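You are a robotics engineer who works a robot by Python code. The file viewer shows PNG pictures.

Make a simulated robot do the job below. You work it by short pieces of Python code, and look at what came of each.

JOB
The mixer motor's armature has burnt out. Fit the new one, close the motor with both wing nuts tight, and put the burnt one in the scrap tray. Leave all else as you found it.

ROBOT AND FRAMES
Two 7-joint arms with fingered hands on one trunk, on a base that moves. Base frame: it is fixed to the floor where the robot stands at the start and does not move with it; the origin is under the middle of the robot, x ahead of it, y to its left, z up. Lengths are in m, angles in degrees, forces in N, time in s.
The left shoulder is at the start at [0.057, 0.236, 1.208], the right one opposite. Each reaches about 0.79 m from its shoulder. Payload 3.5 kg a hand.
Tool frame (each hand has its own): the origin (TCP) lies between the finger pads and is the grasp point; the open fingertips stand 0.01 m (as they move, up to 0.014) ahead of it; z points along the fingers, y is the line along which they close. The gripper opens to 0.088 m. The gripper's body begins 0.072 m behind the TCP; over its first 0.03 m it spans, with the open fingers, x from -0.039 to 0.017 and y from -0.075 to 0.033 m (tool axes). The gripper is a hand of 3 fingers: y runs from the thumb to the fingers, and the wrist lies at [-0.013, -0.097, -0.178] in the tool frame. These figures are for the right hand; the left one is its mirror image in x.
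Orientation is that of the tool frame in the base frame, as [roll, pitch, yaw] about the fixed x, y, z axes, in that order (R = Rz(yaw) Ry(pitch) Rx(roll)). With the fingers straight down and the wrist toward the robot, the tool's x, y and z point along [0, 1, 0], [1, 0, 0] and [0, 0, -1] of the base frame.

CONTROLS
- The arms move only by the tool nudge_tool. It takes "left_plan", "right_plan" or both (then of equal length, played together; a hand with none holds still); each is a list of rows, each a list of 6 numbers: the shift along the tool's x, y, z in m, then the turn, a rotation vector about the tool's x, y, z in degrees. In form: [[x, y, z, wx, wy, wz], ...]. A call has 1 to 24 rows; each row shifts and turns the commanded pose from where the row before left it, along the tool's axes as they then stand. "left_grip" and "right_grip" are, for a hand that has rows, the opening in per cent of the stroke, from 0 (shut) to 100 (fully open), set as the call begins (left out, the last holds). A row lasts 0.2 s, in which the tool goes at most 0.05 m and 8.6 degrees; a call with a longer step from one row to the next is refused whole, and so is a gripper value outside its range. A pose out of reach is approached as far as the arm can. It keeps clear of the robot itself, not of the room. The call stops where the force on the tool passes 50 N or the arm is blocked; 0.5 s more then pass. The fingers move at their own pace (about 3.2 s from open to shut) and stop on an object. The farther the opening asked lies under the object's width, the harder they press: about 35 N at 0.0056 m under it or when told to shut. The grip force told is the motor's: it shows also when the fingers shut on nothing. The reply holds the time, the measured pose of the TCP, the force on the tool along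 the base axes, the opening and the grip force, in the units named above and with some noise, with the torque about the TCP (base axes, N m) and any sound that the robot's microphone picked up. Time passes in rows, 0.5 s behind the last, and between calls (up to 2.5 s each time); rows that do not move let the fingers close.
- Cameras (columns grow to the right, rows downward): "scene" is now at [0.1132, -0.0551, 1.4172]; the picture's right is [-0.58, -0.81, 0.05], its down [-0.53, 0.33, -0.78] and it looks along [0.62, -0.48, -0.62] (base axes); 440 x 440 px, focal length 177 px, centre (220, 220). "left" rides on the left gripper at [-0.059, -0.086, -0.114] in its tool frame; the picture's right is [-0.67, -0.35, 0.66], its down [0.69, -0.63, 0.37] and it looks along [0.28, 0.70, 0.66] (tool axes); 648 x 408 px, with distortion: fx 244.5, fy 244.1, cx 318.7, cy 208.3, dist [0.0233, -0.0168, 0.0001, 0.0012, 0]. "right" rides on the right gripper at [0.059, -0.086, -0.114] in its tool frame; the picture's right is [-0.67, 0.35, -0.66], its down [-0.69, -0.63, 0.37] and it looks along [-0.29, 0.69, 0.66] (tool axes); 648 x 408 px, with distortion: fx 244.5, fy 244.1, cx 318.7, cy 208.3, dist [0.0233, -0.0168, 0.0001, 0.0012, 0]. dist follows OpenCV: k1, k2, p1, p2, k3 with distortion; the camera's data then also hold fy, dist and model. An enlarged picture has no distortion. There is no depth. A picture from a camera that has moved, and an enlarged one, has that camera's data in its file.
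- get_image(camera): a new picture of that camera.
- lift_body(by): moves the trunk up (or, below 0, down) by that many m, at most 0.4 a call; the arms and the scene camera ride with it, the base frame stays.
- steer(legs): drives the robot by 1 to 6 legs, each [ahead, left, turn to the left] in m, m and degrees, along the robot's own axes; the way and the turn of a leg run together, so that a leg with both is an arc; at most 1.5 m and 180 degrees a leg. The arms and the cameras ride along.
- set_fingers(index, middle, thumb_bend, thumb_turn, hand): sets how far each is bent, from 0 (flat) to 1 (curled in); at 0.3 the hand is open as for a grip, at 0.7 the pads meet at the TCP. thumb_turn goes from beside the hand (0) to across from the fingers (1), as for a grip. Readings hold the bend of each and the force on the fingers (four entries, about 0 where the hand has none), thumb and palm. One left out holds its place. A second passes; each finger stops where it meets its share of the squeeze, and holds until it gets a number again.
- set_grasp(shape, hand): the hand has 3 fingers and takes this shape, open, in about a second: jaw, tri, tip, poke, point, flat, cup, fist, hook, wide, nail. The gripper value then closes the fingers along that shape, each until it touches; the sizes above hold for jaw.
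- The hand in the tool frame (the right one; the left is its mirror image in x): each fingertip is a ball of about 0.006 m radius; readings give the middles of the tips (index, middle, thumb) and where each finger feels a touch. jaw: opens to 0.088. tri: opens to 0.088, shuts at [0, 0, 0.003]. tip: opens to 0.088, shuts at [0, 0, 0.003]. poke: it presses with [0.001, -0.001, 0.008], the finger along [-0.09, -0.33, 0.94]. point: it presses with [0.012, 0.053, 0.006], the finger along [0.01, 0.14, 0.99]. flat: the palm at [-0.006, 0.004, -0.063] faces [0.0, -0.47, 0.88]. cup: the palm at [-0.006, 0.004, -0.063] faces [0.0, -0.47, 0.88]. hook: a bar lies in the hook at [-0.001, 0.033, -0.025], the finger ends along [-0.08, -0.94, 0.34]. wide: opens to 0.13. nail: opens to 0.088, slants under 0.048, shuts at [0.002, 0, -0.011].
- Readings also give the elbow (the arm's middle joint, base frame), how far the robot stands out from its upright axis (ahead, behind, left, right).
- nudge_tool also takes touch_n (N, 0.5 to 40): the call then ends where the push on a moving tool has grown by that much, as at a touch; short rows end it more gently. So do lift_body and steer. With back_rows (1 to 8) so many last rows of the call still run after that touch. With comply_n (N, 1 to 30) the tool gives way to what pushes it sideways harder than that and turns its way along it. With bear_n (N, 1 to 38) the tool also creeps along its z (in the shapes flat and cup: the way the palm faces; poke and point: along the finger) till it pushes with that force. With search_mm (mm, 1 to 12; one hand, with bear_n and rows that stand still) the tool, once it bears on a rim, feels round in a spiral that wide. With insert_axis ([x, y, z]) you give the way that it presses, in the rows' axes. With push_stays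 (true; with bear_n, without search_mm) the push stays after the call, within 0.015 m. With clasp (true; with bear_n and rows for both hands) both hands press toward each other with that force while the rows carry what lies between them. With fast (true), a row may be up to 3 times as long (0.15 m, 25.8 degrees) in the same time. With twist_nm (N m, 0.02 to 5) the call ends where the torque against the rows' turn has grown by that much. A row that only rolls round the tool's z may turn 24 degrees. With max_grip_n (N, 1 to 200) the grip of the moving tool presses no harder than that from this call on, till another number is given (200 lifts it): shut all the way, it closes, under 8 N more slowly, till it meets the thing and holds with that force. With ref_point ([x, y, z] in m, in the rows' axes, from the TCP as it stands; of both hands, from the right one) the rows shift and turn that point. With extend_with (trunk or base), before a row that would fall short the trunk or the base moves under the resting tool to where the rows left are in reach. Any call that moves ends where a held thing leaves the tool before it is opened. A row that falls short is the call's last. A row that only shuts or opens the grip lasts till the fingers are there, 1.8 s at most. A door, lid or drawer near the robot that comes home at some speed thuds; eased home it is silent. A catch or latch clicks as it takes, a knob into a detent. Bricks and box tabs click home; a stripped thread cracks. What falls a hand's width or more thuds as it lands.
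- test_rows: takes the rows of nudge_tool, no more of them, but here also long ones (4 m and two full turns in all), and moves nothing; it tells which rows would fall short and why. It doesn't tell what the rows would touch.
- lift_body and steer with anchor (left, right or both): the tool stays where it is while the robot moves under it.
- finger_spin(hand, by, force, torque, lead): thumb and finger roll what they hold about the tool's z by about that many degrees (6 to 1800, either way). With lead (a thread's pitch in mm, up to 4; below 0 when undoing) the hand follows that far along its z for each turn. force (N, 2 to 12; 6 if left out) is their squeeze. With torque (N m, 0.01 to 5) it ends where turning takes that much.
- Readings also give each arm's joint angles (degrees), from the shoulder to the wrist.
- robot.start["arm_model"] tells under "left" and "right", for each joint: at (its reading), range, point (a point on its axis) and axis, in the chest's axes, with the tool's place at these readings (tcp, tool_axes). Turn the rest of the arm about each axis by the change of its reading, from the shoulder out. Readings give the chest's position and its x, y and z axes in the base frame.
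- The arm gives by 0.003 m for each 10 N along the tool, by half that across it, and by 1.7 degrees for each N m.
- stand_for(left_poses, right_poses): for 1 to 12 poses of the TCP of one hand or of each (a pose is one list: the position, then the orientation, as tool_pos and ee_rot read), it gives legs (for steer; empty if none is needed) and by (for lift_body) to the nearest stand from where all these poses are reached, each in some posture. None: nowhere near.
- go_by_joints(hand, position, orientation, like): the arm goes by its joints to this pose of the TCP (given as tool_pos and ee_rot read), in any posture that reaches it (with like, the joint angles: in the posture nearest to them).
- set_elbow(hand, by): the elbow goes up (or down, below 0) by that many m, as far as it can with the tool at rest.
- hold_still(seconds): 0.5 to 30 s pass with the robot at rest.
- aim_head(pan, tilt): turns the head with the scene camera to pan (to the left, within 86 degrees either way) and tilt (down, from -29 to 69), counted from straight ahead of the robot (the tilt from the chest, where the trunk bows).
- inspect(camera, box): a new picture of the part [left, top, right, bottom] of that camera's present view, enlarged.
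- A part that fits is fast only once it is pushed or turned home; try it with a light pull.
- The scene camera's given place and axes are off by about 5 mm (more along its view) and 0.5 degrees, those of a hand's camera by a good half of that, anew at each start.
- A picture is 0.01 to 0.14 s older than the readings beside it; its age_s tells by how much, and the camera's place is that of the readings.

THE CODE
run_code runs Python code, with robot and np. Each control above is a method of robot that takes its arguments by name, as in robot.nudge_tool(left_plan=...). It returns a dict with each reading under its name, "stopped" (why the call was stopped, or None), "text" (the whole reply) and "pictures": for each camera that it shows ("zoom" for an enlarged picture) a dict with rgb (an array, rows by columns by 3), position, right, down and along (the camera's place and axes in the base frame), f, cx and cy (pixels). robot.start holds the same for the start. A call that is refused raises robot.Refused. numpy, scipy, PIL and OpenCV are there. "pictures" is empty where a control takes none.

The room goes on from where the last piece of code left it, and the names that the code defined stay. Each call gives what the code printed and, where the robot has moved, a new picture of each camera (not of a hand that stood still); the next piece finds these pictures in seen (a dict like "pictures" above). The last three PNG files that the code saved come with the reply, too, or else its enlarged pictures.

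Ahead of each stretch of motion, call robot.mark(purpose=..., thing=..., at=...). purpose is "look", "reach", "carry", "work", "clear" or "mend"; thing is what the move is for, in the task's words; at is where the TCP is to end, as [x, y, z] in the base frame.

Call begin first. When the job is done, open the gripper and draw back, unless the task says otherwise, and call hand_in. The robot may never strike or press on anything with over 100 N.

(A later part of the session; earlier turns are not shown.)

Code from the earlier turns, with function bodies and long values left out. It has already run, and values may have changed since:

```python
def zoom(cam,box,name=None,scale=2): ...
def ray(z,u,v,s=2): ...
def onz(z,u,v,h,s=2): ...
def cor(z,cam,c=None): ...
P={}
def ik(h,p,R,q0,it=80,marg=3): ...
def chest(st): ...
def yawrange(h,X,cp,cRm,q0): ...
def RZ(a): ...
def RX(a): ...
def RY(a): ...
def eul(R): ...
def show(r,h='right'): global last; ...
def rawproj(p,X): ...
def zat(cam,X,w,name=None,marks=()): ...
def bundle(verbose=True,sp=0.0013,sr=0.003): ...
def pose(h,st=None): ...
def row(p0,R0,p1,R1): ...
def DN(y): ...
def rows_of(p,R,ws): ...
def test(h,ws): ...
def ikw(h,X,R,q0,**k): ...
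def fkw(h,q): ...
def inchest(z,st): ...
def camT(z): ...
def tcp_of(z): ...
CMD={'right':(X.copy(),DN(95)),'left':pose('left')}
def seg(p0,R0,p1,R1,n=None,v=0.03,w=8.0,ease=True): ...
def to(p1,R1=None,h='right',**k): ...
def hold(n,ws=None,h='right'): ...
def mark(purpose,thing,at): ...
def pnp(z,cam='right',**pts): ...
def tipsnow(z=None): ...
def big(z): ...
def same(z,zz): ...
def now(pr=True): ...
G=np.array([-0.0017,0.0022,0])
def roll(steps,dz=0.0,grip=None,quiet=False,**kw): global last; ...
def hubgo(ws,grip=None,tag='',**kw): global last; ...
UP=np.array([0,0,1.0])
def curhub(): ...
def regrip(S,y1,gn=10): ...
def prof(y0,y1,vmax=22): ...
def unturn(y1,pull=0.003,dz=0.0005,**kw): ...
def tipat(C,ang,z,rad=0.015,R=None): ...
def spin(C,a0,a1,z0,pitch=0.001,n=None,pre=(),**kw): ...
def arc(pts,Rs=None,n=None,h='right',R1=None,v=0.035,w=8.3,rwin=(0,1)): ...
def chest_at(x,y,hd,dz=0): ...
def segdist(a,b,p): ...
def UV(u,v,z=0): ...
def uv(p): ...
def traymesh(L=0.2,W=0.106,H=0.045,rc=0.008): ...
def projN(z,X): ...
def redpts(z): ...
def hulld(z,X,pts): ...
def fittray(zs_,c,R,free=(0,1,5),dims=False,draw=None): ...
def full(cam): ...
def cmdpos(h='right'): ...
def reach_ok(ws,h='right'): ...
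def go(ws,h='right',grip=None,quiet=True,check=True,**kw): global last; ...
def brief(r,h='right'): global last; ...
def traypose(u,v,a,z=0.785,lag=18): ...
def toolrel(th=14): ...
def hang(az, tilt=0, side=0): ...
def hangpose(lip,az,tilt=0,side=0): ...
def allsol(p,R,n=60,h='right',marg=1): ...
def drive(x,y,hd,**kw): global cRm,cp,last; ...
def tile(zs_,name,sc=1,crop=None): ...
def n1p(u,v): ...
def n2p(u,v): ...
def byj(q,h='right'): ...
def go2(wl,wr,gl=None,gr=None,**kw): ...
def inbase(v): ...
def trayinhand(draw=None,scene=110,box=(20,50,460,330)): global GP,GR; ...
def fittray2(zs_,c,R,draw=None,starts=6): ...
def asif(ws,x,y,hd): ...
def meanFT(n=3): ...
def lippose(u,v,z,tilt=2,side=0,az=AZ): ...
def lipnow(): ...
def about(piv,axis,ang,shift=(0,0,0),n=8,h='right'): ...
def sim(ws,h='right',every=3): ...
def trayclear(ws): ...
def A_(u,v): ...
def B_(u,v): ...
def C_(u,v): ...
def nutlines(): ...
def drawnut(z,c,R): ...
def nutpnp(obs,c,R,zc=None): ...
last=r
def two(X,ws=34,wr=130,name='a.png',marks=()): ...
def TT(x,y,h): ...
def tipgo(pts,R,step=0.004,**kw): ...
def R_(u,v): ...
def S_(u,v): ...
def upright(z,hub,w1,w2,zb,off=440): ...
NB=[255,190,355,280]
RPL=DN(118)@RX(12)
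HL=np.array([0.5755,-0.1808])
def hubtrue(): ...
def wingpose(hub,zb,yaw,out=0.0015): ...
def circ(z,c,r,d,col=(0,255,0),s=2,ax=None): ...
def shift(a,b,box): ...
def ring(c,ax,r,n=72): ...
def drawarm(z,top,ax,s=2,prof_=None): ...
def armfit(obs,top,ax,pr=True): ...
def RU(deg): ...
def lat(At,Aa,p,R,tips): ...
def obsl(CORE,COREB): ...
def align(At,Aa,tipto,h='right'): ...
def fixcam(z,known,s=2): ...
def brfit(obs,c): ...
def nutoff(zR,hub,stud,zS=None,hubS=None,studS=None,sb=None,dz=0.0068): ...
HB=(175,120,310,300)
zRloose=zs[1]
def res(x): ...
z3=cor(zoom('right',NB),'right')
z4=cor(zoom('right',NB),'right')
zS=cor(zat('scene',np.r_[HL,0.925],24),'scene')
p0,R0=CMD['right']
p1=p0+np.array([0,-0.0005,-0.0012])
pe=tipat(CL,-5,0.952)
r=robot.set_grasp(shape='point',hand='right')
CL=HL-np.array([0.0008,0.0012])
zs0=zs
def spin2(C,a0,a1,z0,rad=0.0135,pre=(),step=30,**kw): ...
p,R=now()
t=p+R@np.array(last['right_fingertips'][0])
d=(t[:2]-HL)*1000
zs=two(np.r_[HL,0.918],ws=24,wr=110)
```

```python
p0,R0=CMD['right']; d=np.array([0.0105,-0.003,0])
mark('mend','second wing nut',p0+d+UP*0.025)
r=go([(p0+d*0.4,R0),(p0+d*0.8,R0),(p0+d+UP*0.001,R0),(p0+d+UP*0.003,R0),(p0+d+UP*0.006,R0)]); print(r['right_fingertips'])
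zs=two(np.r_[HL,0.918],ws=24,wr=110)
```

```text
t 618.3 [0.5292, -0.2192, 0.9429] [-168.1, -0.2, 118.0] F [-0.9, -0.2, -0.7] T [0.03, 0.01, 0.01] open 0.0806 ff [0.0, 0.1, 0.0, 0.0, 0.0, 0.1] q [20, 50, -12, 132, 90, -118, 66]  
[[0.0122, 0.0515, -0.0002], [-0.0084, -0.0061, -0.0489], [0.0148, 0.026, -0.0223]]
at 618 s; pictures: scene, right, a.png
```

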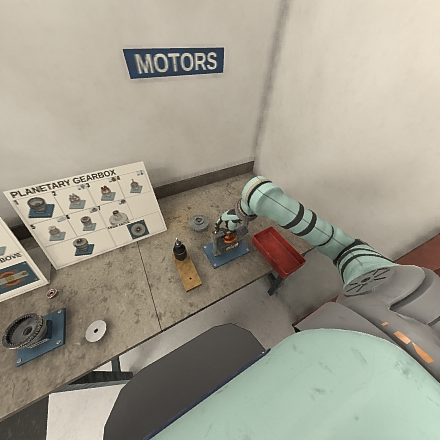

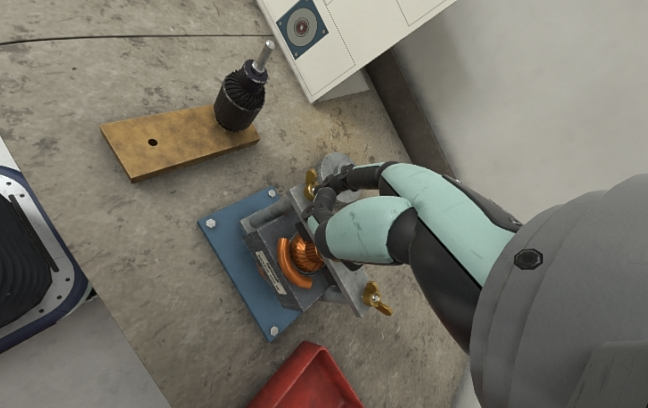

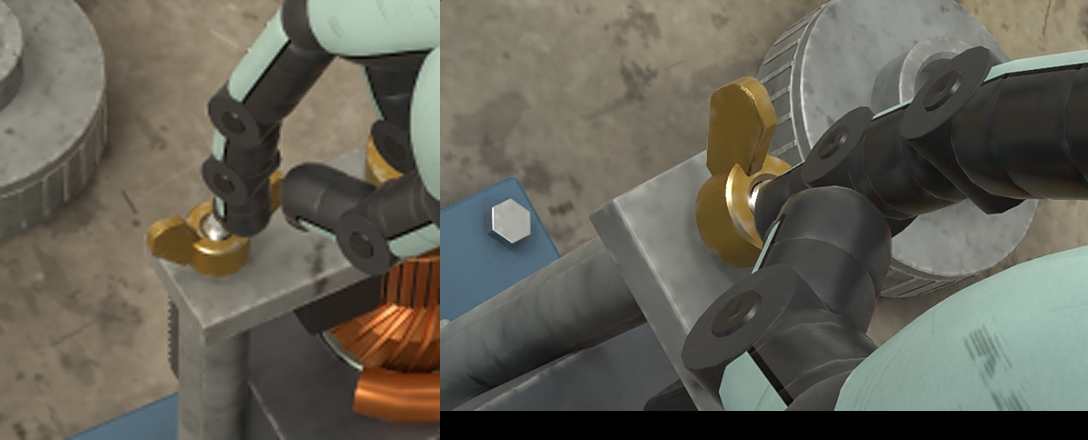

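```python
p0,R0=CMD['right']
off=np.array([0.001,0.0005,-0.001])
S=np.r_[HL,0.9092+0.0115]-off
mark('reach','second wing nut',S-DN(274)@G)
top=S+UP*0.032
r=go(arc([p0+UP*0.016,top-DN(140)@G],R1=DN(140),rwin=(0.2,1)))
r=robot.set_grasp(shape='jaw',hand='right'); brief(r)
z=cor(zat('right',np.r_[HL,0.918],110),'right')
r=hubgo([(top,y) for y in prof(140,274)]+[(top-UP*0.004,274)],grip=26,tag='wind'); print(r['right_joint angles'],hubtrue())
zs=two(np.r_[HL,0.918],ws=24,wr=110,marks=[P['studL']]); tile([z],'b.png')
```

```text
t 619.6 [0.5728, -0.1808, 0.9546] [179.8, 0.1, 140.0] F [0.0, 1.3, -0.3] T [0.0, 0.02, -0.04] open 0.0806 ff [0.1, 0.1, 0.0, 0.0, 0.1, 0.0] q [21, 39, -5, 124, 89, -108, 31]  
t 620.5 [0.5725, -0.181, 0.9544] [179.8, 0.1, 140.0] F [-0.2, 0.1, 0.0] T [-0.01, -0.01, -0.01] open 0.0809 ff [0.0, 0.0, 0.0, 0.1, 0.0, 0.0] q [21, 39, -5, 124, 89, -108, 31]  
wind t 624.1 hub [ 0.5741 -0.1806  0.9502] yaw 274.1 F [-0.1, -0.3, 1.0] Tz 0.02 open 0.0227 ff [0.1, 0.0, 0.0, 0.0, 0.0, 0.1] 
[71.0, 50.8, -65.8, 83.4, 163.5, -139.1, -72.8] [ 0.5753 -0.1809  0.9493]
at 624 s; pictures: scene, right, a.png, b.png
```

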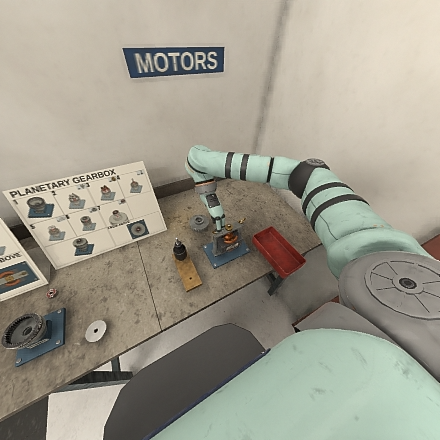

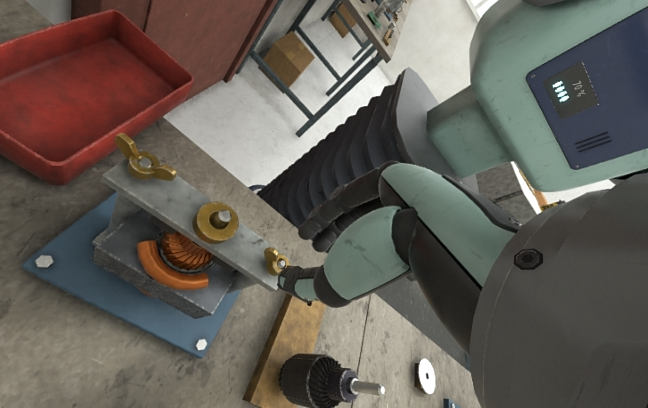

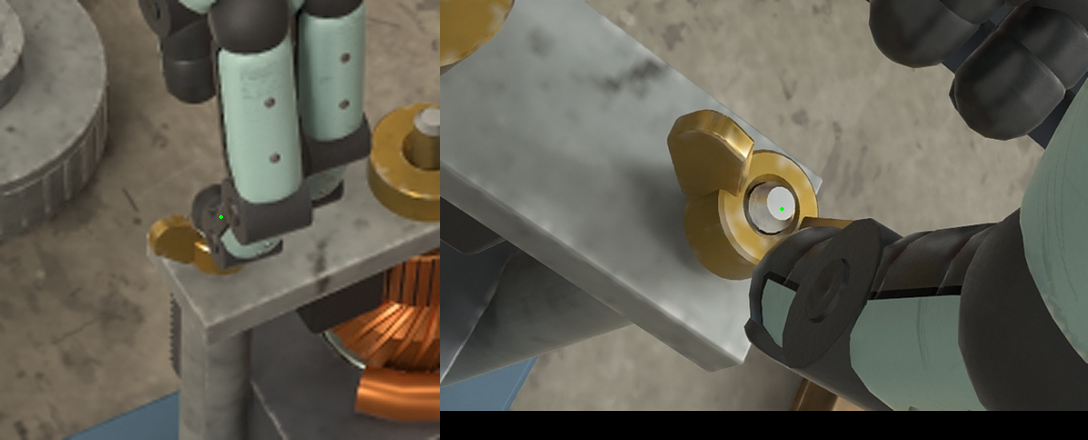

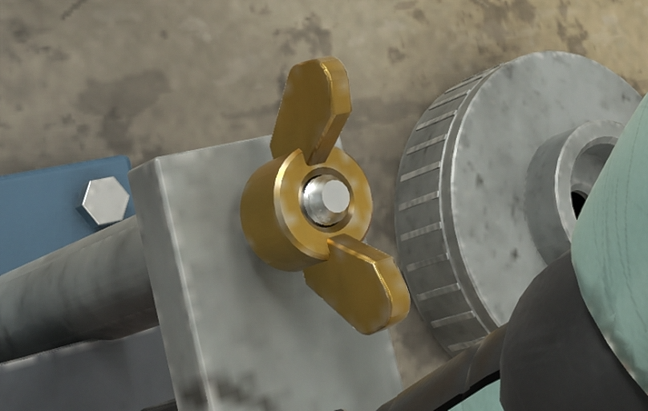

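```python
print(upright(z,(322,198),(322,62),(385,275),0.9092,off=0))
off=np.array([0.0008,0.0003,-0.0008])
S=np.r_[HL,0.9092+0.0113]-off
S0,y0=curhub()
r=hubgo([(S0+(S-S0)*t,274) for t in (0.2,0.5,0.78,0.94,1)],tag='down')
assert not r['stopped'] and max(r['right_finger forces'])<4
r=hubgo([(S,274)]*2,grip=0,max_grip_n=12,tag='shut'); print(hubtrue(),r['right_fingertips'])
def doup(y1,dz=-0.0005,tw=0.2,vmax=18,ds=(0,0,0),**kw):
    S0,y0=curhub(); ys=prof(y0,y1,vmax)
    r=hubgo([(S0+(UP*dz+np.array(ds))*(y-y0)/(y1-y0),y) for y in ys],tag='turn',twist_nm=tw,**kw); print('    ',r['right_fingertips'],'true',hubtrue(),'q',np.round(r['right_joint angles']))
    return r
r=doup(76)
zs=two(np.r_[HL,0.918],ws=24,wr=110)
```

```text
nut [ 0.5752 -0.1795  0.9092] wing mid [ 0.5717 -0.1784  0.9294] yaw 102.2
(array([ 0.5752, -0.1795,  0.9092]), np.float64(102.16028098860691))
down t 625.4 hub [ 0.5747 -0.1813  0.9219] yaw 274.0 F [-0.5, 0.2, -0.5] Tz -0.01 open 0.0226 ff [0.0, 0.1, 0.0, 0.0, 0.1, 0.0] 
shut t 627.2 hub [ 0.575  -0.1813  0.9214] yaw 274.1 F [0.29, -0.53, 0.34] Tz -0.01 open 0.0079 ff [4.1, 2.6, 0.0, 0.0, 7.8, 0.0] 
[ 0.5752 -0.1818  0.9184] [[0.0062, 0.01, 0.0025], [-0.0102, 0.0098, 0.0028], [0.0002, -0.0091, 0.0018]]
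turn t 630.3 hub [ 0.5748 -0.1795  0.9218] yaw 75.8 F [3.6, 2.0, -0.2] Tz 0.03 open 0.0058 ff [4.3, 6.0, 0.0, 0.0, 5.8, 0.1] 
     [[0.0066, 0.0078, 0.003], [-0.0088, 0.0117, 0.0034], [0.0004, -0.0082, 0.0023]] true [ 0.5759 -0.1787  0.9225] q [  44.   57.  -52.  130.   71. -123.  134.]
at 630 s; pictures: scene, right, a.png
```

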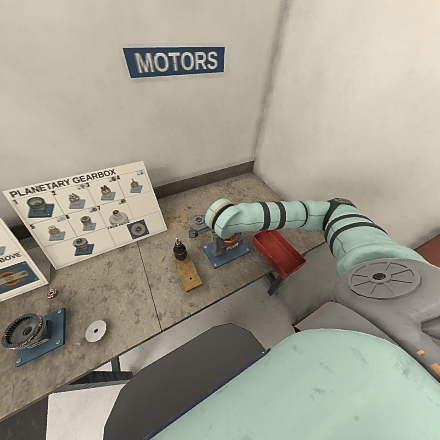

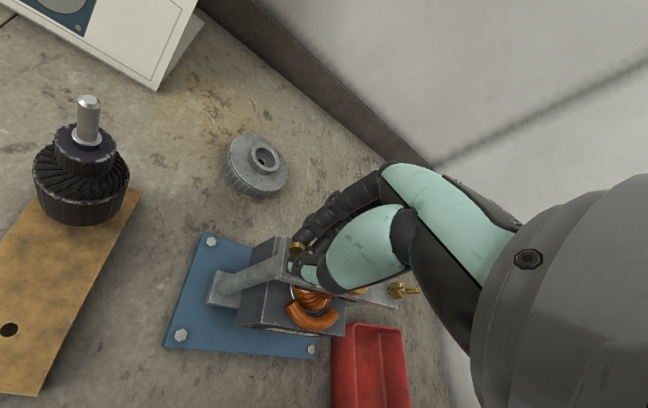

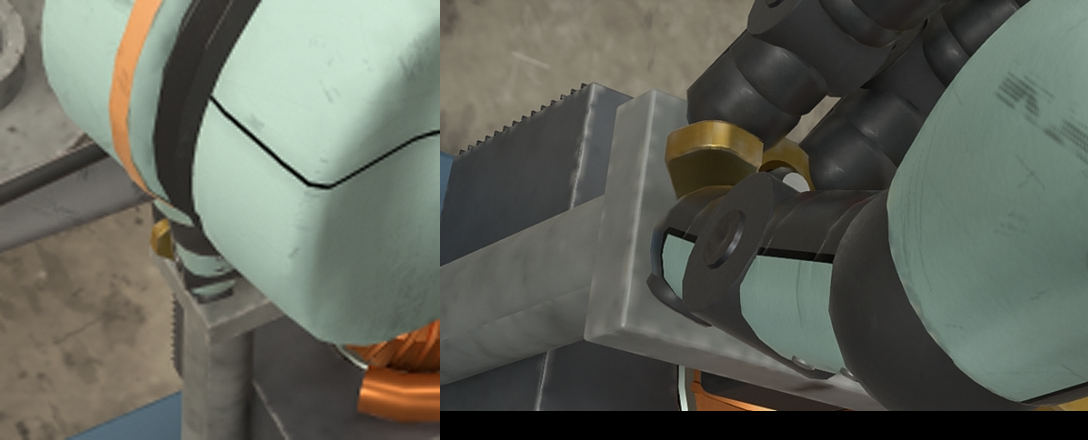

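```python
def regrip2(S,y1,gn,H):
    S0,y0=curhub(); S=np.array(S,float); top=S+UP*0.026; ys=prof(y0,y1)
    ws=[(S0,y0),(S0,y0),(S0+UP*0.008,y0),(top-UP*0.005,y0)]+[(top,y) for y in ys[:-1]]+[(top-UP*0.003,y1),(S+UP*0.013,y1),(S+UP*0.004,y1),(S,y1)]
    r=hubgo(ws,grip=26,tag='back'); z=cor(zat('right',np.r_[H,0.918],110),'right'); ht=hubtrue()
    if r['stopped'] or max(r['right_finger forces'])>6: raise Exception('check')
    r=hubgo([(S,y1)]*2,grip=0,max_grip_n=gn,tag='shut')
    return z,ht
ims=[]; zb=0.9087
mark('work','second wing nut',np.r_[HL,0.917])
for i in range(3):
    S=np.r_[HL,zb+0.0113]-off
    z,ht=regrip2(S,274,12,HL); ims.append(z); rd=pose('right')[0]+pose('right')[1]@G-UP*0.001; e=(ht+rd)/2-S; off[2]=e[2]; print('   off',e)
    r=doup(76,ds=(0.0009,0.0003,0)); zb-=0.0005
    if r['stopped'] or r['right_joint angles'][1]>75 or r['right_opening']>0.010: break
tile(ims,'a.png',crop=400)
```

```text
back t 635.5 hub [ 0.5737 -0.1801  0.9232] yaw 274.2 F [0.0, -0.6, 0.2] Tz 0.0 open 0.0237 ff [0.0, 0.0, 0.0, 0.0, 0.1, 0.0] 
shut t 637.4 hub [ 0.5733 -0.1804  0.9235] yaw 274.2 F [-0.68, -0.4, 0.0] Tz 0.04 open 0.0075 ff [5.8, 3.8, 0.0, 0.0, 7.8, 0.1] 
   off [-0.0005  0.0012  0.001 ]
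turn t 640.4 hub [ 0.5762 -0.1818  0.9231] yaw 76.1 F [-0.2, -3.3, 3.2] Tz 0.03 open 0.0059 ff [5.8, 7.3, 0.0, 0.0, 10.7, 0.0] 
     [[0.005, 0.0092, 0.0035], [-0.0094, 0.0077, 0.0038], [0.0, -0.009, 0.0026]] true [ 0.5766 -0.1803  0.9222] q [  47.   58.  -54.  130.   71. -120.  134.]
back t 645.7 hub [ 0.5755 -0.1808  0.9187] yaw 274.0 F [-0.7, 0.9, 0.4] Tz -0.01 open 0.0244 ff [0.1, 0.1, 0.0, 0.0, 0.0, 0.1] 
shut t 647.6 hub [ 0.5753 -0.1808  0.9187] yaw 274.0 F [-0.3, 0.04, 0.09] Tz -0.02 open 0.0086 ff [4.9, 4.2, 0.1, 0.1, 6.4, 0.0] 
   off [ 0.0002  0.0005 -0.0005]
turn t 650.8 hub [ 0.5738 -0.1805  0.9184] yaw 75.7 F [0.0, -2.6, 0.1] Tz 0.01 open 0.0074 ff [6.7, 6.4, 0.1, 0.1, 9.1, 0.1] 
     [[0.0053, 0.0087, 0.003], [-0.0091, 0.0089, 0.0039], [0.0002, -0.0085, 0.0024]] true [ 0.5754 -0.181   0.9186] q [  44.   57.  -53.  129.   70. -121.  134.]
back t 655.7 hub [ 0.5751 -0.1799  0.9229] yaw 273.7 F [0.3, 0.2, -0.4] Tz 0.03 open 0.024 ff [0.0, 0.0, 0.0, 0.0, 0.0, 0.0] 
shut t 657.5 hub [ 0.5747 -0.1799  0.9234] yaw 273.6 F [-0.62, 0.24, 0.29] Tz 0.01 open 0.0091 ff [3.9, 3.4, 0.0, 0.0, 5.2, 0.1] 
   off [0.0007 0.0006 0.0017]
turn t 660.6 hub [ 0.5764 -0.1814  0.9255] yaw 75.9 F [2.0, -3.2, 11.4] Tz 0.06 open 0.0034 ff [4.2, 5.2, 0.0, 0.1, 9.0, 0.0] 
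     [[0.0045, 0.0067, 0.0017], [-0.009, 0.0079, 0.0033], [-0.0017, -0.005, 0.0009]] true [ 0.5761 -0.1816  0.9233] q [  42.   55.  -49.  129.   70. -124.  132.]
at 661 s; pictures: scene, right, a.png
```

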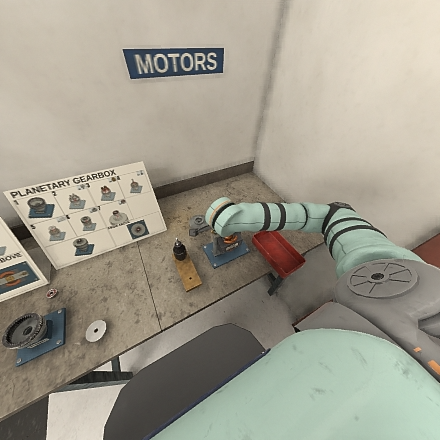

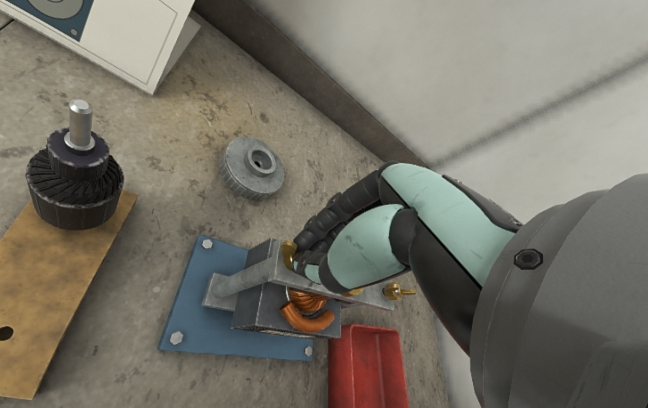

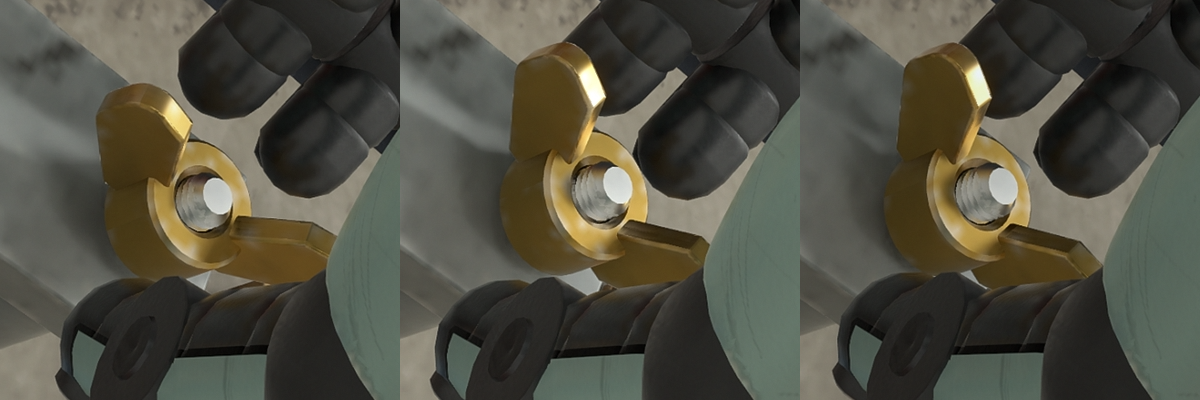

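```python
print(last['text']); print(curhub(),hubtrue())
zs=two(np.r_[HL,0.918],ws=24,wr=110,marks=[P['studL']])
```

```text
time_s: 660.6
left_tool_pos: [0.383, 0.5962, 1.0101]
left_ee_rot: [160.1, 0.0, 94.9]
left_force: [-0.1, 0.9, -0.6]
left_torque: [0.0, -0.04, 0.0]
left_opening: 0.0878
left_grip_force: 0.0
left_shape: jaw
left_bend: [0.3, 0.3, 0.3, 0.97]
left_finger forces: [0.1, 0.0, 0.1, 0.1, 0.0, 0.0]
left_fingertips: [[-0.0053, 0.0495, 0.0023], [0.0089, 0.0504, 0.003], [0.0004, -0.05, 0.0005]]
left_joint angles: [-31.7, 63.2, 42.5, 103.7, 106.6, -52.7, -9.6]
left_elbow: [-0.0239, 0.4644, 1.1074]
right_tool_pos: [0.5747, -0.1792, 0.9255]
right_ee_rot: [179.5, -0.3, 75.9]
right_force: [2.0, -3.2, 11.4]
right_torque: [-0.03, 0.0, 0.06]
right_opening: 0.0034
right_grip_force: 4.8
right_shape: jaw
right_bend: [0.7, 0.67, 0.68, 1.0]
right_finger forces: [4.2, 5.2, 0.0, 0.1, 9.0, 0.0]
right_fingertips: [[0.0045, 0.0067, 0.0017], [-0.009, 0.0079, 0.0033], [-0.0017, -0.005, 0.0009]]
right_touch: [[0.0014, 0.0057, 0.0074], [-0.0093, 0.0039, 0.0044], [-0.0022, -0.003, 0.005]]
right_joint angles: [42.4, 55.4, -48.9, 129.4, 70.5, -124.0, 132.3]
right_elbow: [0.4043, -0.4473, 1.0713]
right joints allow a turn about the tool's z of: [20.0, -330.0]
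trunk travel left (down, up): [-0.276, 0.179]
robot x, y, heading: [0.1225, -0.0344, 8.3]
stands out: [0.465, 0.26, 0.656, 0.521]
chest position: [0.1157, -0.0319, 1.2009]
chest axes: [[0.9855, 0.1462, -0.0859], [-0.1468, 0.9892, -0.0006], [0.0849, 0.0132, 0.9963]]
head pan, tilt: [-28.1, 45.1]
(array([ 0.5756, -0.1808,  0.919 ]), 76.0) [ 0.5761 -0.1816  0.9233]
at 661 s; pictures: a.png
```

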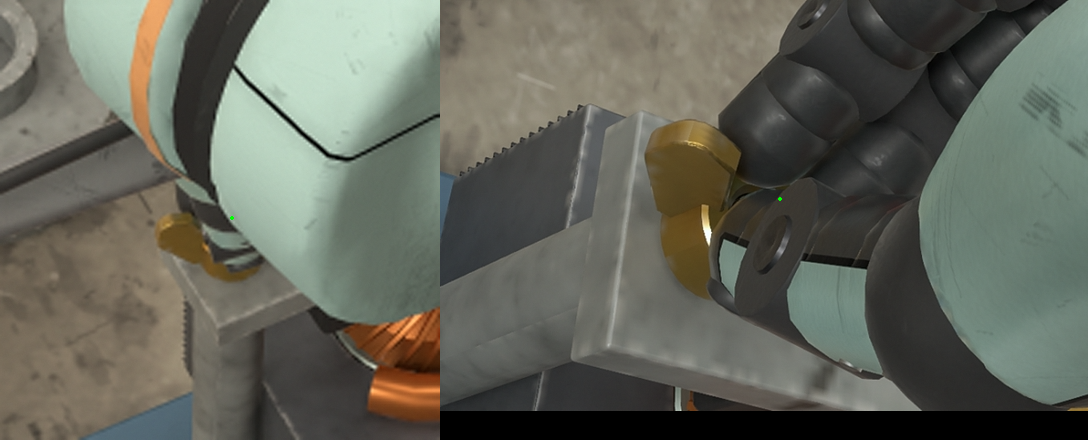

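```python
def regrip2(S,y1,gn,H,zt):
    global off
    S0,y0=curhub(); S=np.array(S,float); top=S+UP*0.027; ys=prof(y0,y1)
    ws=[(S0+UP*0.001,y0),(S0+UP*0.002,y0),(S0+UP*0.010,y0),(top-UP*0.004,y0)]+[(top,y) for y in ys[:-1]]+[(top-UP*0.003,y1),(S+UP*0.013,y1),(S+UP*0.004,y1),(S,y1)]
    r=hubgo(ws,grip=26,tag='back'); z=cor(zat('right',np.r_[H,0.918],110),'right')
    if r['stopped'] or max(r['right_finger forces'])>6: raise Exception('check')
    ht=hubtrue(); rd=pose('right')[0]+pose('right')[1]@G+np.array([0.0005,0.0005,-0.0012]); e=(ht+rd)/2-np.r_[H,zt]; print('   err',(e*1000).round(1))
    S=S-np.where(np.abs(e)>0.0007,e*0.8,0)
    r=hubgo([(S,y1)]*2,grip=0,max_grip_n=gn,tag='shut'); print('   ',r['right_touch'])
    return z,S
ims=[]; zb=0.9072; off=np.array([0.0006,0.0004,0.0])
for i in range(2):
    zt=zb+0.0105
    z,S=regrip2(np.r_[HL,zt]-off,268,14,HL,zt); ims.append(z); off=np.r_[HL,zt]-S
    r=doup(78,ds=(0.0007,-0.0003,0),dz=-0.0003,tw=0.15,vmax=18 if i==0 else 12); zb-=0.0005
    ims.append(zat('right',np.r_[HL,0.918],110))
    if r['stopped'] or r['right_joint angles'][1]>75 or r['right_opening']>0.010: break
tile(ims,'a.png',crop=360)
```

```text
back t 664.4 hub [ 0.5754 -0.179   0.9202] yaw 268.0 F [-0.4, -0.5, -1.2] Tz 0.02 open 0.0218 ff [0.1, 0.0, 0.1, 0.1, 0.0, 0.0] 
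   err [0.2 1.  1.1]
shut t 665.4 hub [ 0.573  -0.1812  0.9183] yaw 268.0 F [-1.8, -0.1, 0.0] Tz 0.06 open 0.0062 ff [2.3, 1.5, 0.0, 0.0, 2.3, 0.2] 
    [[0.0015, 0.0073, 0.0042], [-0.006, 0.0072, 0.0043], [-0.0006, -0.0046, 0.0026]]
turn t 668.5 hub [ 0.5766 -0.1794  0.9182] yaw 77.8 F [2.6, 3.8, 0.4] Tz 0.07 open 0.0039 ff [8.0, 6.0, 0.1, 0.0, 8.3, 0.0] 
     [[0.0042, 0.0058, 0.0033], [-0.0095, 0.0091, 0.0041], [0.0041, -0.0081, 0.0022]] true [ 0.578  -0.1781  0.9176] q [  39.   54.  -46.  130.   68. -122.  127.]
back t 672.5 hub [ 0.5743 -0.1811  0.9203] yaw 268.0 F [0.9, -0.1, 0.0] Tz -0.01 open 0.0231 ff [0.1, 0.1, 0.1, 0.0, 0.1, 0.0] 
   err [-1.1 -0.1  1.6]
shut t 673.4 hub [ 0.5744 -0.1811  0.9202] yaw 268.0 F [-2.6, 0.0, 2.0] Tz -0.01 open 0.0049 ff [2.2, 2.3, 0.0, 0.0, 1.0, 0.0] 
    [[0.0037, 0.0094, 0.0058], [-0.0061, 0.0071, 0.007], [-0.0002, -0.0046, 0.003]]
turn t 677.2 hub [ 0.5759 -0.1817  0.9188] yaw 77.8 F [-3.2, -1.8, -0.8] Tz 0.07 open 0.0053 ff [8.3, 7.2, 0.0, 0.0, 14.9, 0.0] 
     [[0.0068, 0.007, 0.0034], [-0.0095, 0.008, 0.0026], [-0.0003, -0.0109, 0.0027]] true [ 0.5769 -0.181   0.9157] q [  36.   52.  -43.  129.   67. -125.  125.]
at 677 s; pictures: scene, right, a.png
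```

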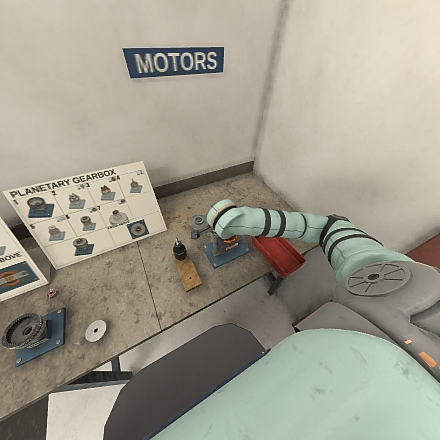

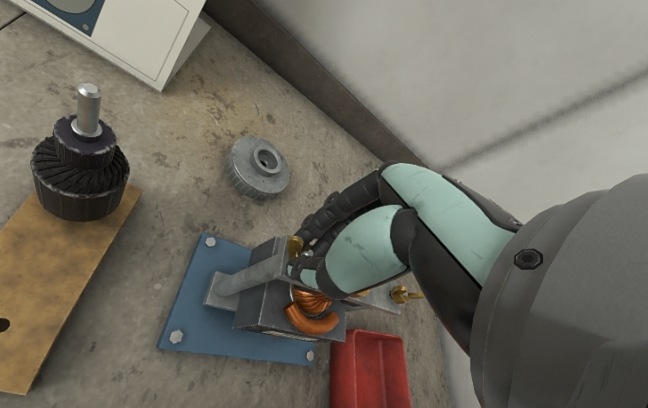

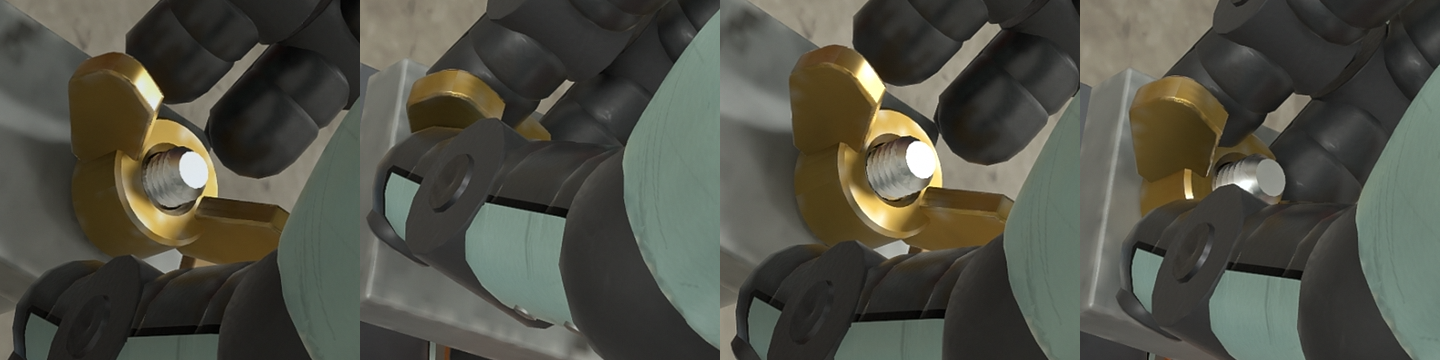

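```python
def hubz(z,hub,st,ztop=0.921):
    s=onz(z,*st,ztop,1); p_,d_=ray(z,*hub,1); t=((s-p_)[:2]@d_[:2])/(d_[:2]@d_[:2]); X=p_+t*d_
    print('hub top z %.4f  side %.1f mm'%(X[2],np.linalg.norm((X-s)[:2])*1000))
hubz(ims[0],(170+144,181+25),(194+144,167+25)); hubz(ims[2],(893-720+144,175+25),(922-720+144,158+25))
hubz(zRloose,(773-440,205),(781-440,204),0.9207); hubz(zs0[1],(773-440,191),(779-440,188))
tile([ims[2],ims[3]],'a.png')
```

```text
hub top z 0.9166  side 0.5 mm
hub top z 0.9157  side 0.6 mm
hub top z 0.9192  side 0.3 mm
hub top z 0.9192  side 0.0 mm
at 677 s; pictures: a.png
```

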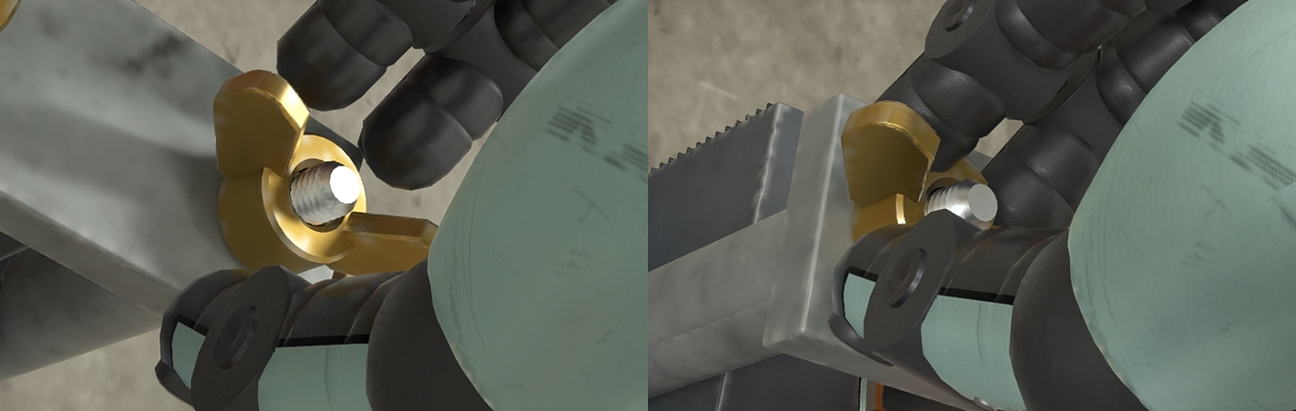

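```python
zt=0.9168
z,S=regrip2(np.r_[HL,zt]-off,268,22,HL,zt); off=np.r_[HL,zt]-S
r=hubgo([(S,268)]*3,tag='firm')
ws=[(S+np.array([0.0005,-0.0002,0])*i/23,268-8*i) for i in range(1,24)]
r=hubgo(ws,tag='turn',twist_nm=0.2); print(r['right_fingertips'],r['right_torque'],hubtrue())
z1=cor(zat('right',np.r_[HL,0.918],110),'right'); tile([z,z1],'b.png')
zS=cor(zat('scene',np.r_[HL,0.918],24,'a.png'),'scene')
```

```text
back t 681.2 hub [ 0.5755 -0.1799  0.9173] yaw 267.7 F [0.0, 0.2, 0.2] Tz -0.02 open 0.0226 ff [0.1, 0.0, 0.0, 0.0, 0.0, 0.0] 
   err [0.5 0.  0.1]
shut t 683.1 hub [ 0.5758 -0.1802  0.917 ] yaw 267.7 F [0.76, 0.45, 0.19] Tz 0.04 open 0.0089 ff [5.7, 5.1, 0.1, 0.0, 13.1, 0.1] 
    [[0.0028, 0.0068, 0.0024], [-0.0071, 0.0069, 0.003], [-0.0003, -0.004, 0.0016]]
firm t 684.2 hub [ 0.5753 -0.1799  0.9173] yaw 267.7 F [1.74, 1.0, 0.08] Tz -0.02 open 0.0069 ff [9.6, 10.2, 0.0, 0.0, 15.4, 0.0] 
turn t 688.2 hub [ 0.5698 -0.1803  0.9179] yaw 170.9 F [-5.1, -0.5, 0.9] Tz 0.19 open 0.006 ff [6.9, 14.8, 0.0, 0.0, 18.4, 0.0] ['stopped in row 14 (right hand): the torque grew by the amount asked; the commanded pose is now the measured one']
[[0.0051, 0.0036, 0.0008], [-0.0132, 0.0098, 0.0032], [0.0013, -0.005, 0.0009]] [-0.01, 0.01, 0.19] [ 0.5707 -0.18    0.9157]
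at 688 s; pictures: scene, right, b.png, a.png
```

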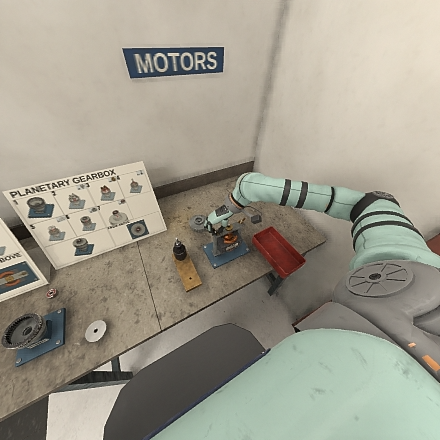

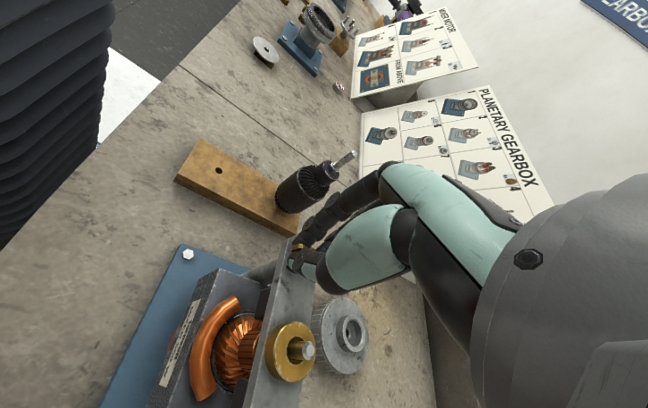

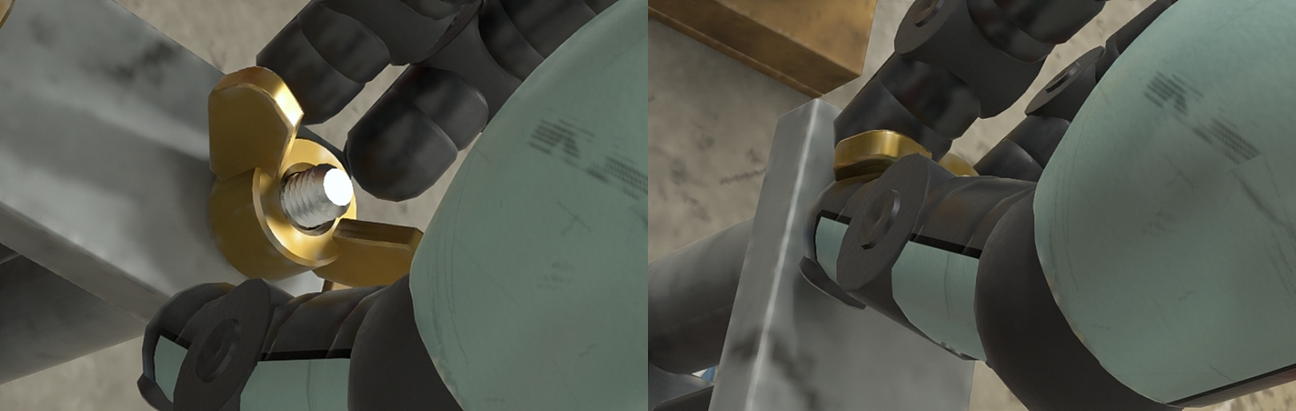

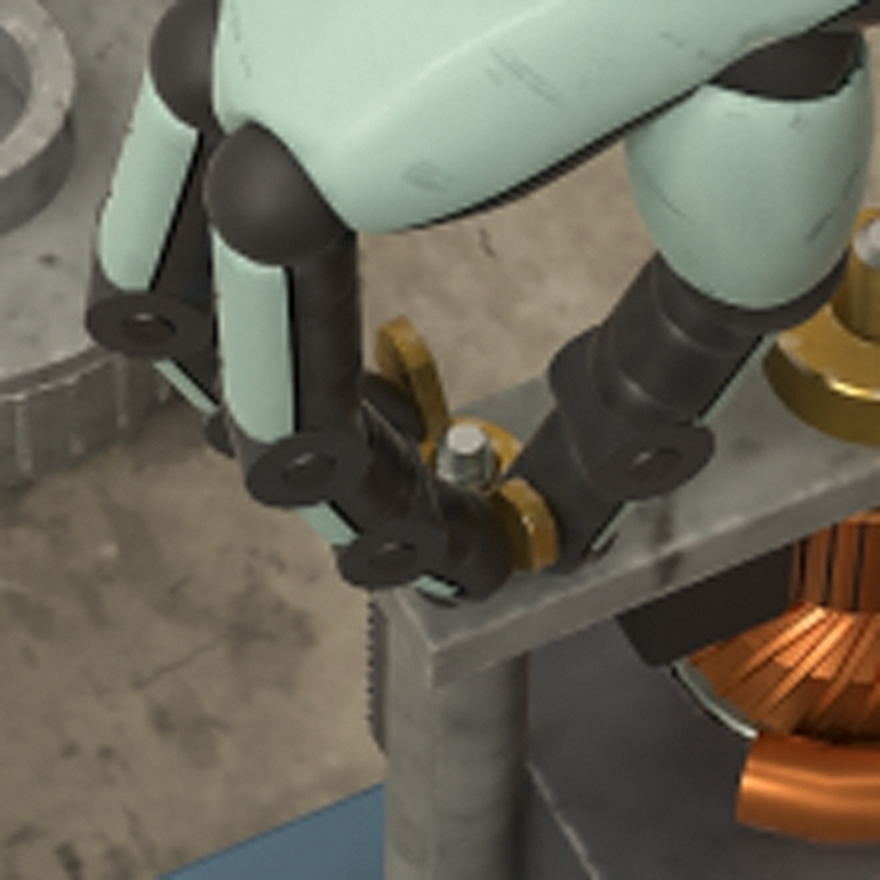

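```python
def wingyaw(z,a,b,zz=0.9255,s=2):
    A,B=onz(z,*a,zz,s),onz(z,*b,zz,s); return round(float(np.degrees(np.arctan2(*(A-B)[1::-1]))%180),1),round(float(np.linalg.norm(A-B))*1000,1)
print(wingyaw(zS,(401,332),(537,523)))
zSa=zS
p0,R0=CMD['right']; piv=np.r_[HL-[0.0008,0.0003],p0[2]]
r=go(hold(4),max_grip_n=35)
r=go(about(piv,UP,-18,n=9),twist_nm=0.17); print(r['right_fingertips'])
zS=cor(zat('scene',np.r_[HL,0.918],24,'a.png'),'scene')
```

```text
(11.1, 29.0)
t 689.1 [0.5681, -0.1826, 0.9176] [179.5, -0.1, 170.6] F [-3.08, -2.12, 0.25] T [0.04, -0.01, 0.07] open 0.0045 ff [14.3, 20.4, 0.0, 0.1, 33.0, 0.0] q [39, 69, -42, 112, 110, -64, -16] [[0.0036, 0.0011, 0.0013], [-0.0097, 0.0087, 0.0038], [0.0007, -0.0022, 0.0013]] 
t 691.4 [0.5675, -0.1813, 0.9177] [179.3, -0.3, 152.9] F [-6.5, -3.5, -0.8] T [0.1, -0.05, 0.07] open 0.0046 ff [19.6, 26.7, 0.1, 0.1, 37.8, 0.0] q [36, 72, -43, 119, 91, -57, 10] [[0.0, 0.0012, 0.0054], [-0.0086, 0.0102, 0.0036], [-0.0027, -0.0039, 0.0012]] 
[[0.0038, 0.0008, 0.0], [-0.009, 0.0122, 0.0044], [-0.0048, -0.0058, 0.0011]]
at 691 s; pictures: scene, right, a.png
```

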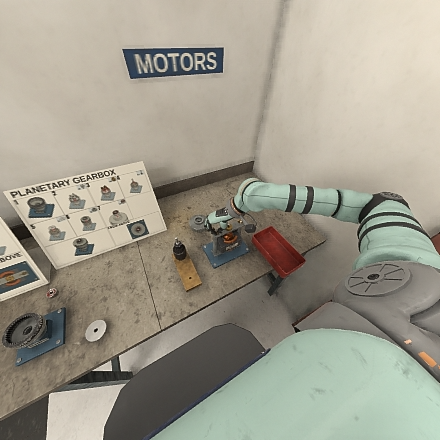

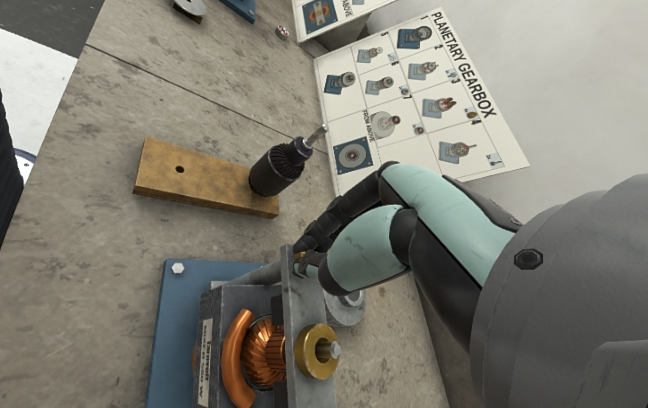

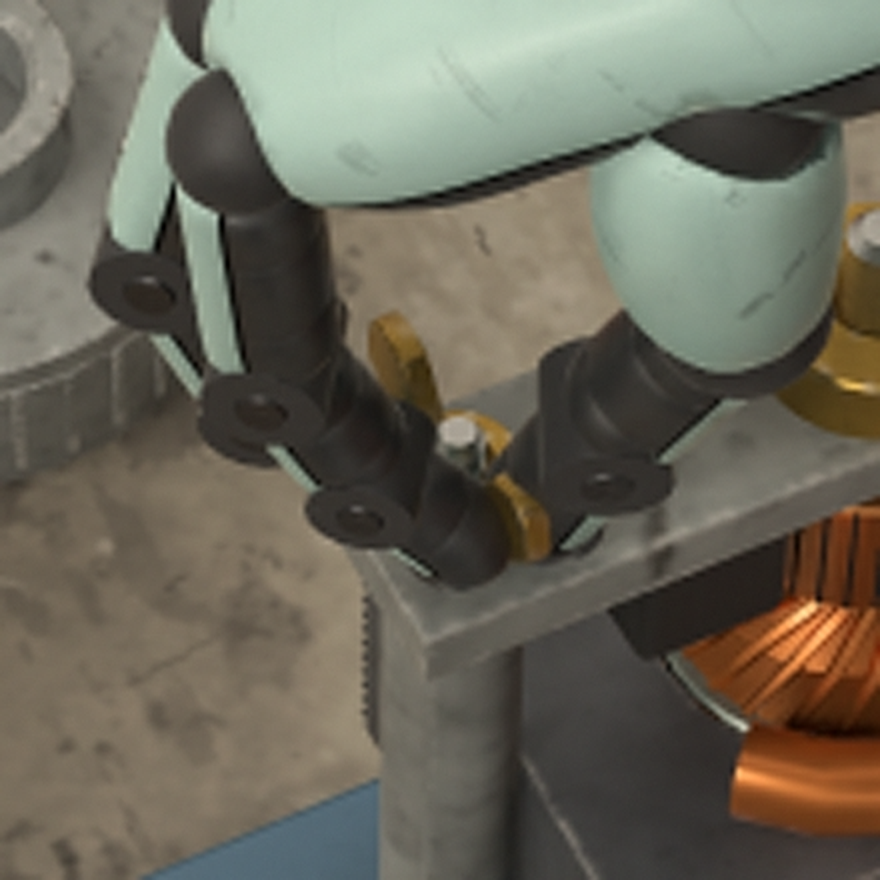

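```python
print(wingyaw(zS,(393,325),(530,516)))
Rk=DN(176); pk=np.r_[HL,0.9215]-np.array([0.0008,0.0003,-0.0015])-Rk@np.array([0.0,0.001,0])
r=go(hold(2)+to(pk,Rk,n=5)+[(pk,Rk)],grip=26); print(r['right_fingertips'],r['right_bend'])
r=robot.set_fingers(thumb_turn=0.88,hand='right'); brief(r); print(r['right_fingertips'],r['right_bend'])
p,R=now()
def innut(p,R,H,yaw,tips):
    for t in tips:
        if t is not None: print('   along/normal/height',(RZ(yaw).T@(p+R@np.array(t)-np.r_[H,0.906])*1000).round(1))
innut(p,R,HL,191,r['right_fingertips'])
zS=cor(zat('scene',np.r_[HL,0.918],24,'a.png'),'scene')
```

```text
(11.3, 29.1)
t 694.8 [0.5764, -0.1806, 0.9236] [179.9, 0.4, 176.1] F [0.5, -0.5, -0.2] T [-0.01, -0.03, 0.0] open 0.0236 ff [0.0, 0.1, 0.0, 0.0, 0.0, 0.1] q [41, 68, -43, 109, 115, -68, -22]  
[[0.005, 0.0175, 0.0035], [-0.0092, 0.0177, 0.003], [0.0, -0.0185, 0.0035]] [0.6, 0.6, 0.6, 1.0]
t 695.7 [0.5761, -0.1806, 0.9235] [179.9, 0.4, 176.0] F [-0.11, -0.09, 0.02] T [0.0, -0.01, 0.02] open 0.0223 ff [0.0, 0.0, 0.1, 0.1, 0.0, 0.1] q [41, 68, -43, 109, 115, -68, -22]  
[[0.005, 0.0175, 0.0035], [-0.0092, 0.0177, 0.003], [0.0135, -0.0195, 0.0026]] [0.6, 0.6, 0.6, 0.92]
   cam-tcp [ 0.5759 -0.1809  0.9231] [179.9   0.4 176. ] minus cmd [1.3 1.2 0.1]
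   along/normal/height [ -0.1 -18.   13.6]
   along/normal/height [-13.9 -14.5  14.2]
   along/normal/height [17.6 15.5 14.4]
at 696 s; pictures: scene, right, a.png
```

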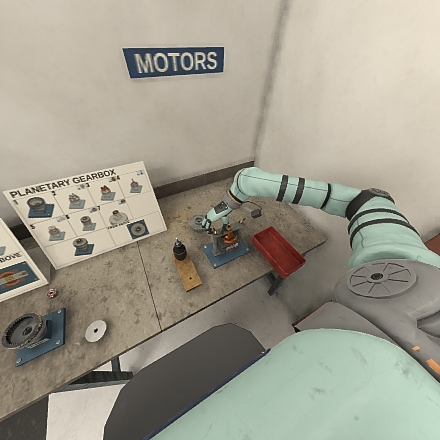

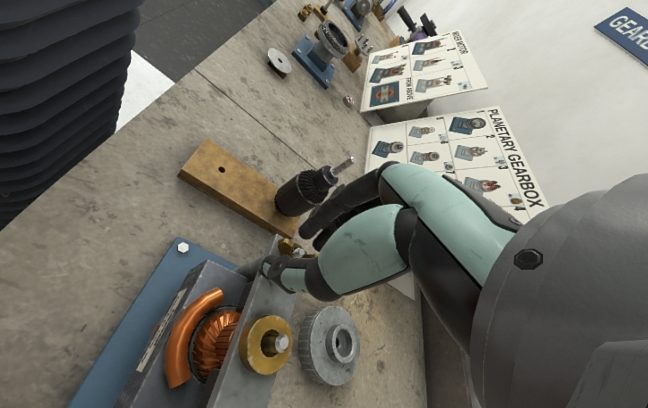

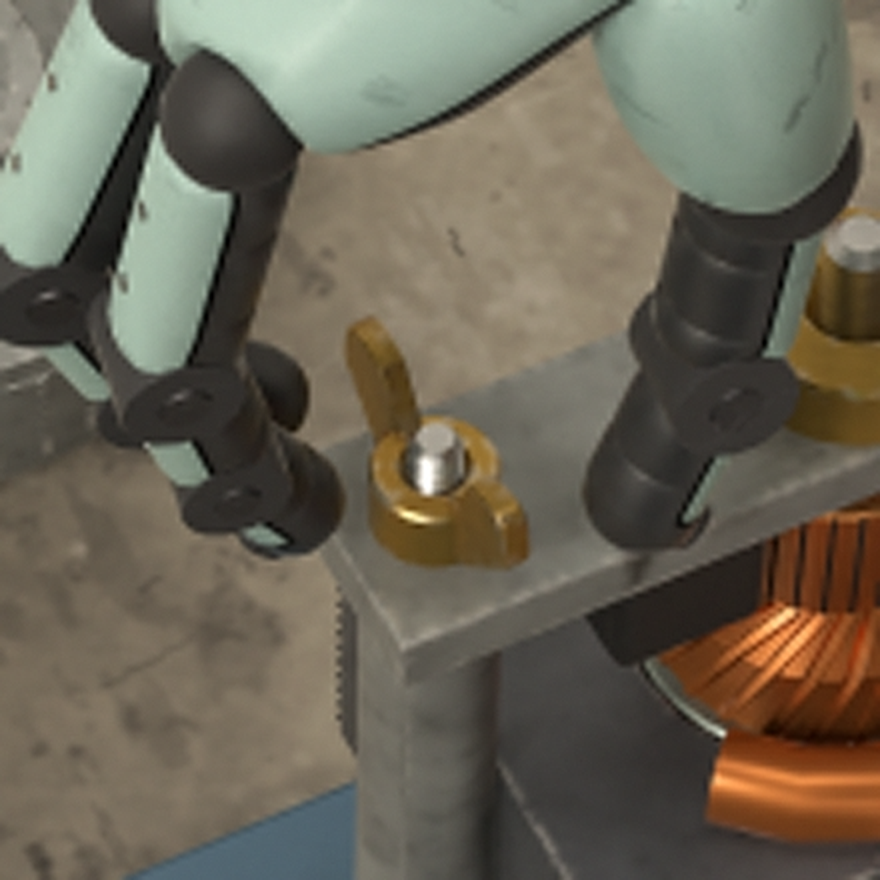

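```python
r=go([(pk-UP*0.0008,Rk)],max_grip_n=14)
r=robot.set_fingers(middle=0.8,thumb_bend=0.8,thumb_turn=0.9,hand='right'); brief(r); print(r['right_fingertips'],r['right_bend'])
r=go(hold(4)); print(r['right_fingertips'],r['right_bend'])
p,R=now(); innut(p,R,HL,191,r['right_fingertips'])
zS=cor(zat('scene',np.r_[HL,0.918],24,'a.png'),'scene')
```

```text
t 696.2 [0.5761, -0.1812, 0.9225] [179.9, 0.4, 176.0] F [-0.3, 0.0, -0.2] T [0.01, -0.02, -0.06] open 0.0223 ff [0.1, 0.1, 0.1, 0.0, 0.1, 0.0] q [41, 68, -43, 109, 115, -68, -22]  
t 697.2 [0.5773, -0.184, 0.9214] [179.9, 0.5, 176.2] F [-0.07, -1.29, 0.05] T [0.0, -0.03, 0.16] open 0.0097 ff [0.1, 7.0, 0.0, 0.0, 10.0, 0.0] q [41, 68, -43, 108, 115, -68, -23] [None, [-0.0102, 0.0059, 0.0017], [0.0118, -0.0034, 0.0015]] 
[[0.005, 0.0175, 0.0035], [-0.0089, 0.01, -0.0004], [0.0103, -0.0067, 0.0004]] [0.6, 0.69, 0.65, 0.95]
t 698.0 [0.5773, -0.184, 0.9214] [179.9, 0.5, 176.3] F [0.83, -3.14, -0.08] T [-0.02, 0.04, 0.17] open 0.0096 ff [0.1, 6.9, 0.0, 0.0, 10.2, 0.0] q [41, 68, -43, 108, 115, -68, -23] [None, [-0.0103, 0.0073, 0.0003], [0.0126, -0.002, 0.0003]] 
[[0.005, 0.0175, 0.0035], [-0.0098, 0.0107, 0.0006], [0.0103, -0.0067, 0.0004]] [0.6, 0.69, 0.65, 0.95]
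   cam-tcp [ 0.5766 -0.1828  0.9199] [180.    0.4 176.2] minus cmd [ 2.  -0.7 -2.3]
   along/normal/height [ -0.4 -16.   10.4]
   along/normal/height [-12.9  -5.6  13.4]
   along/normal/height [11.   6.1 13.5]
at 698 s; pictures: scene, right, a.png
```

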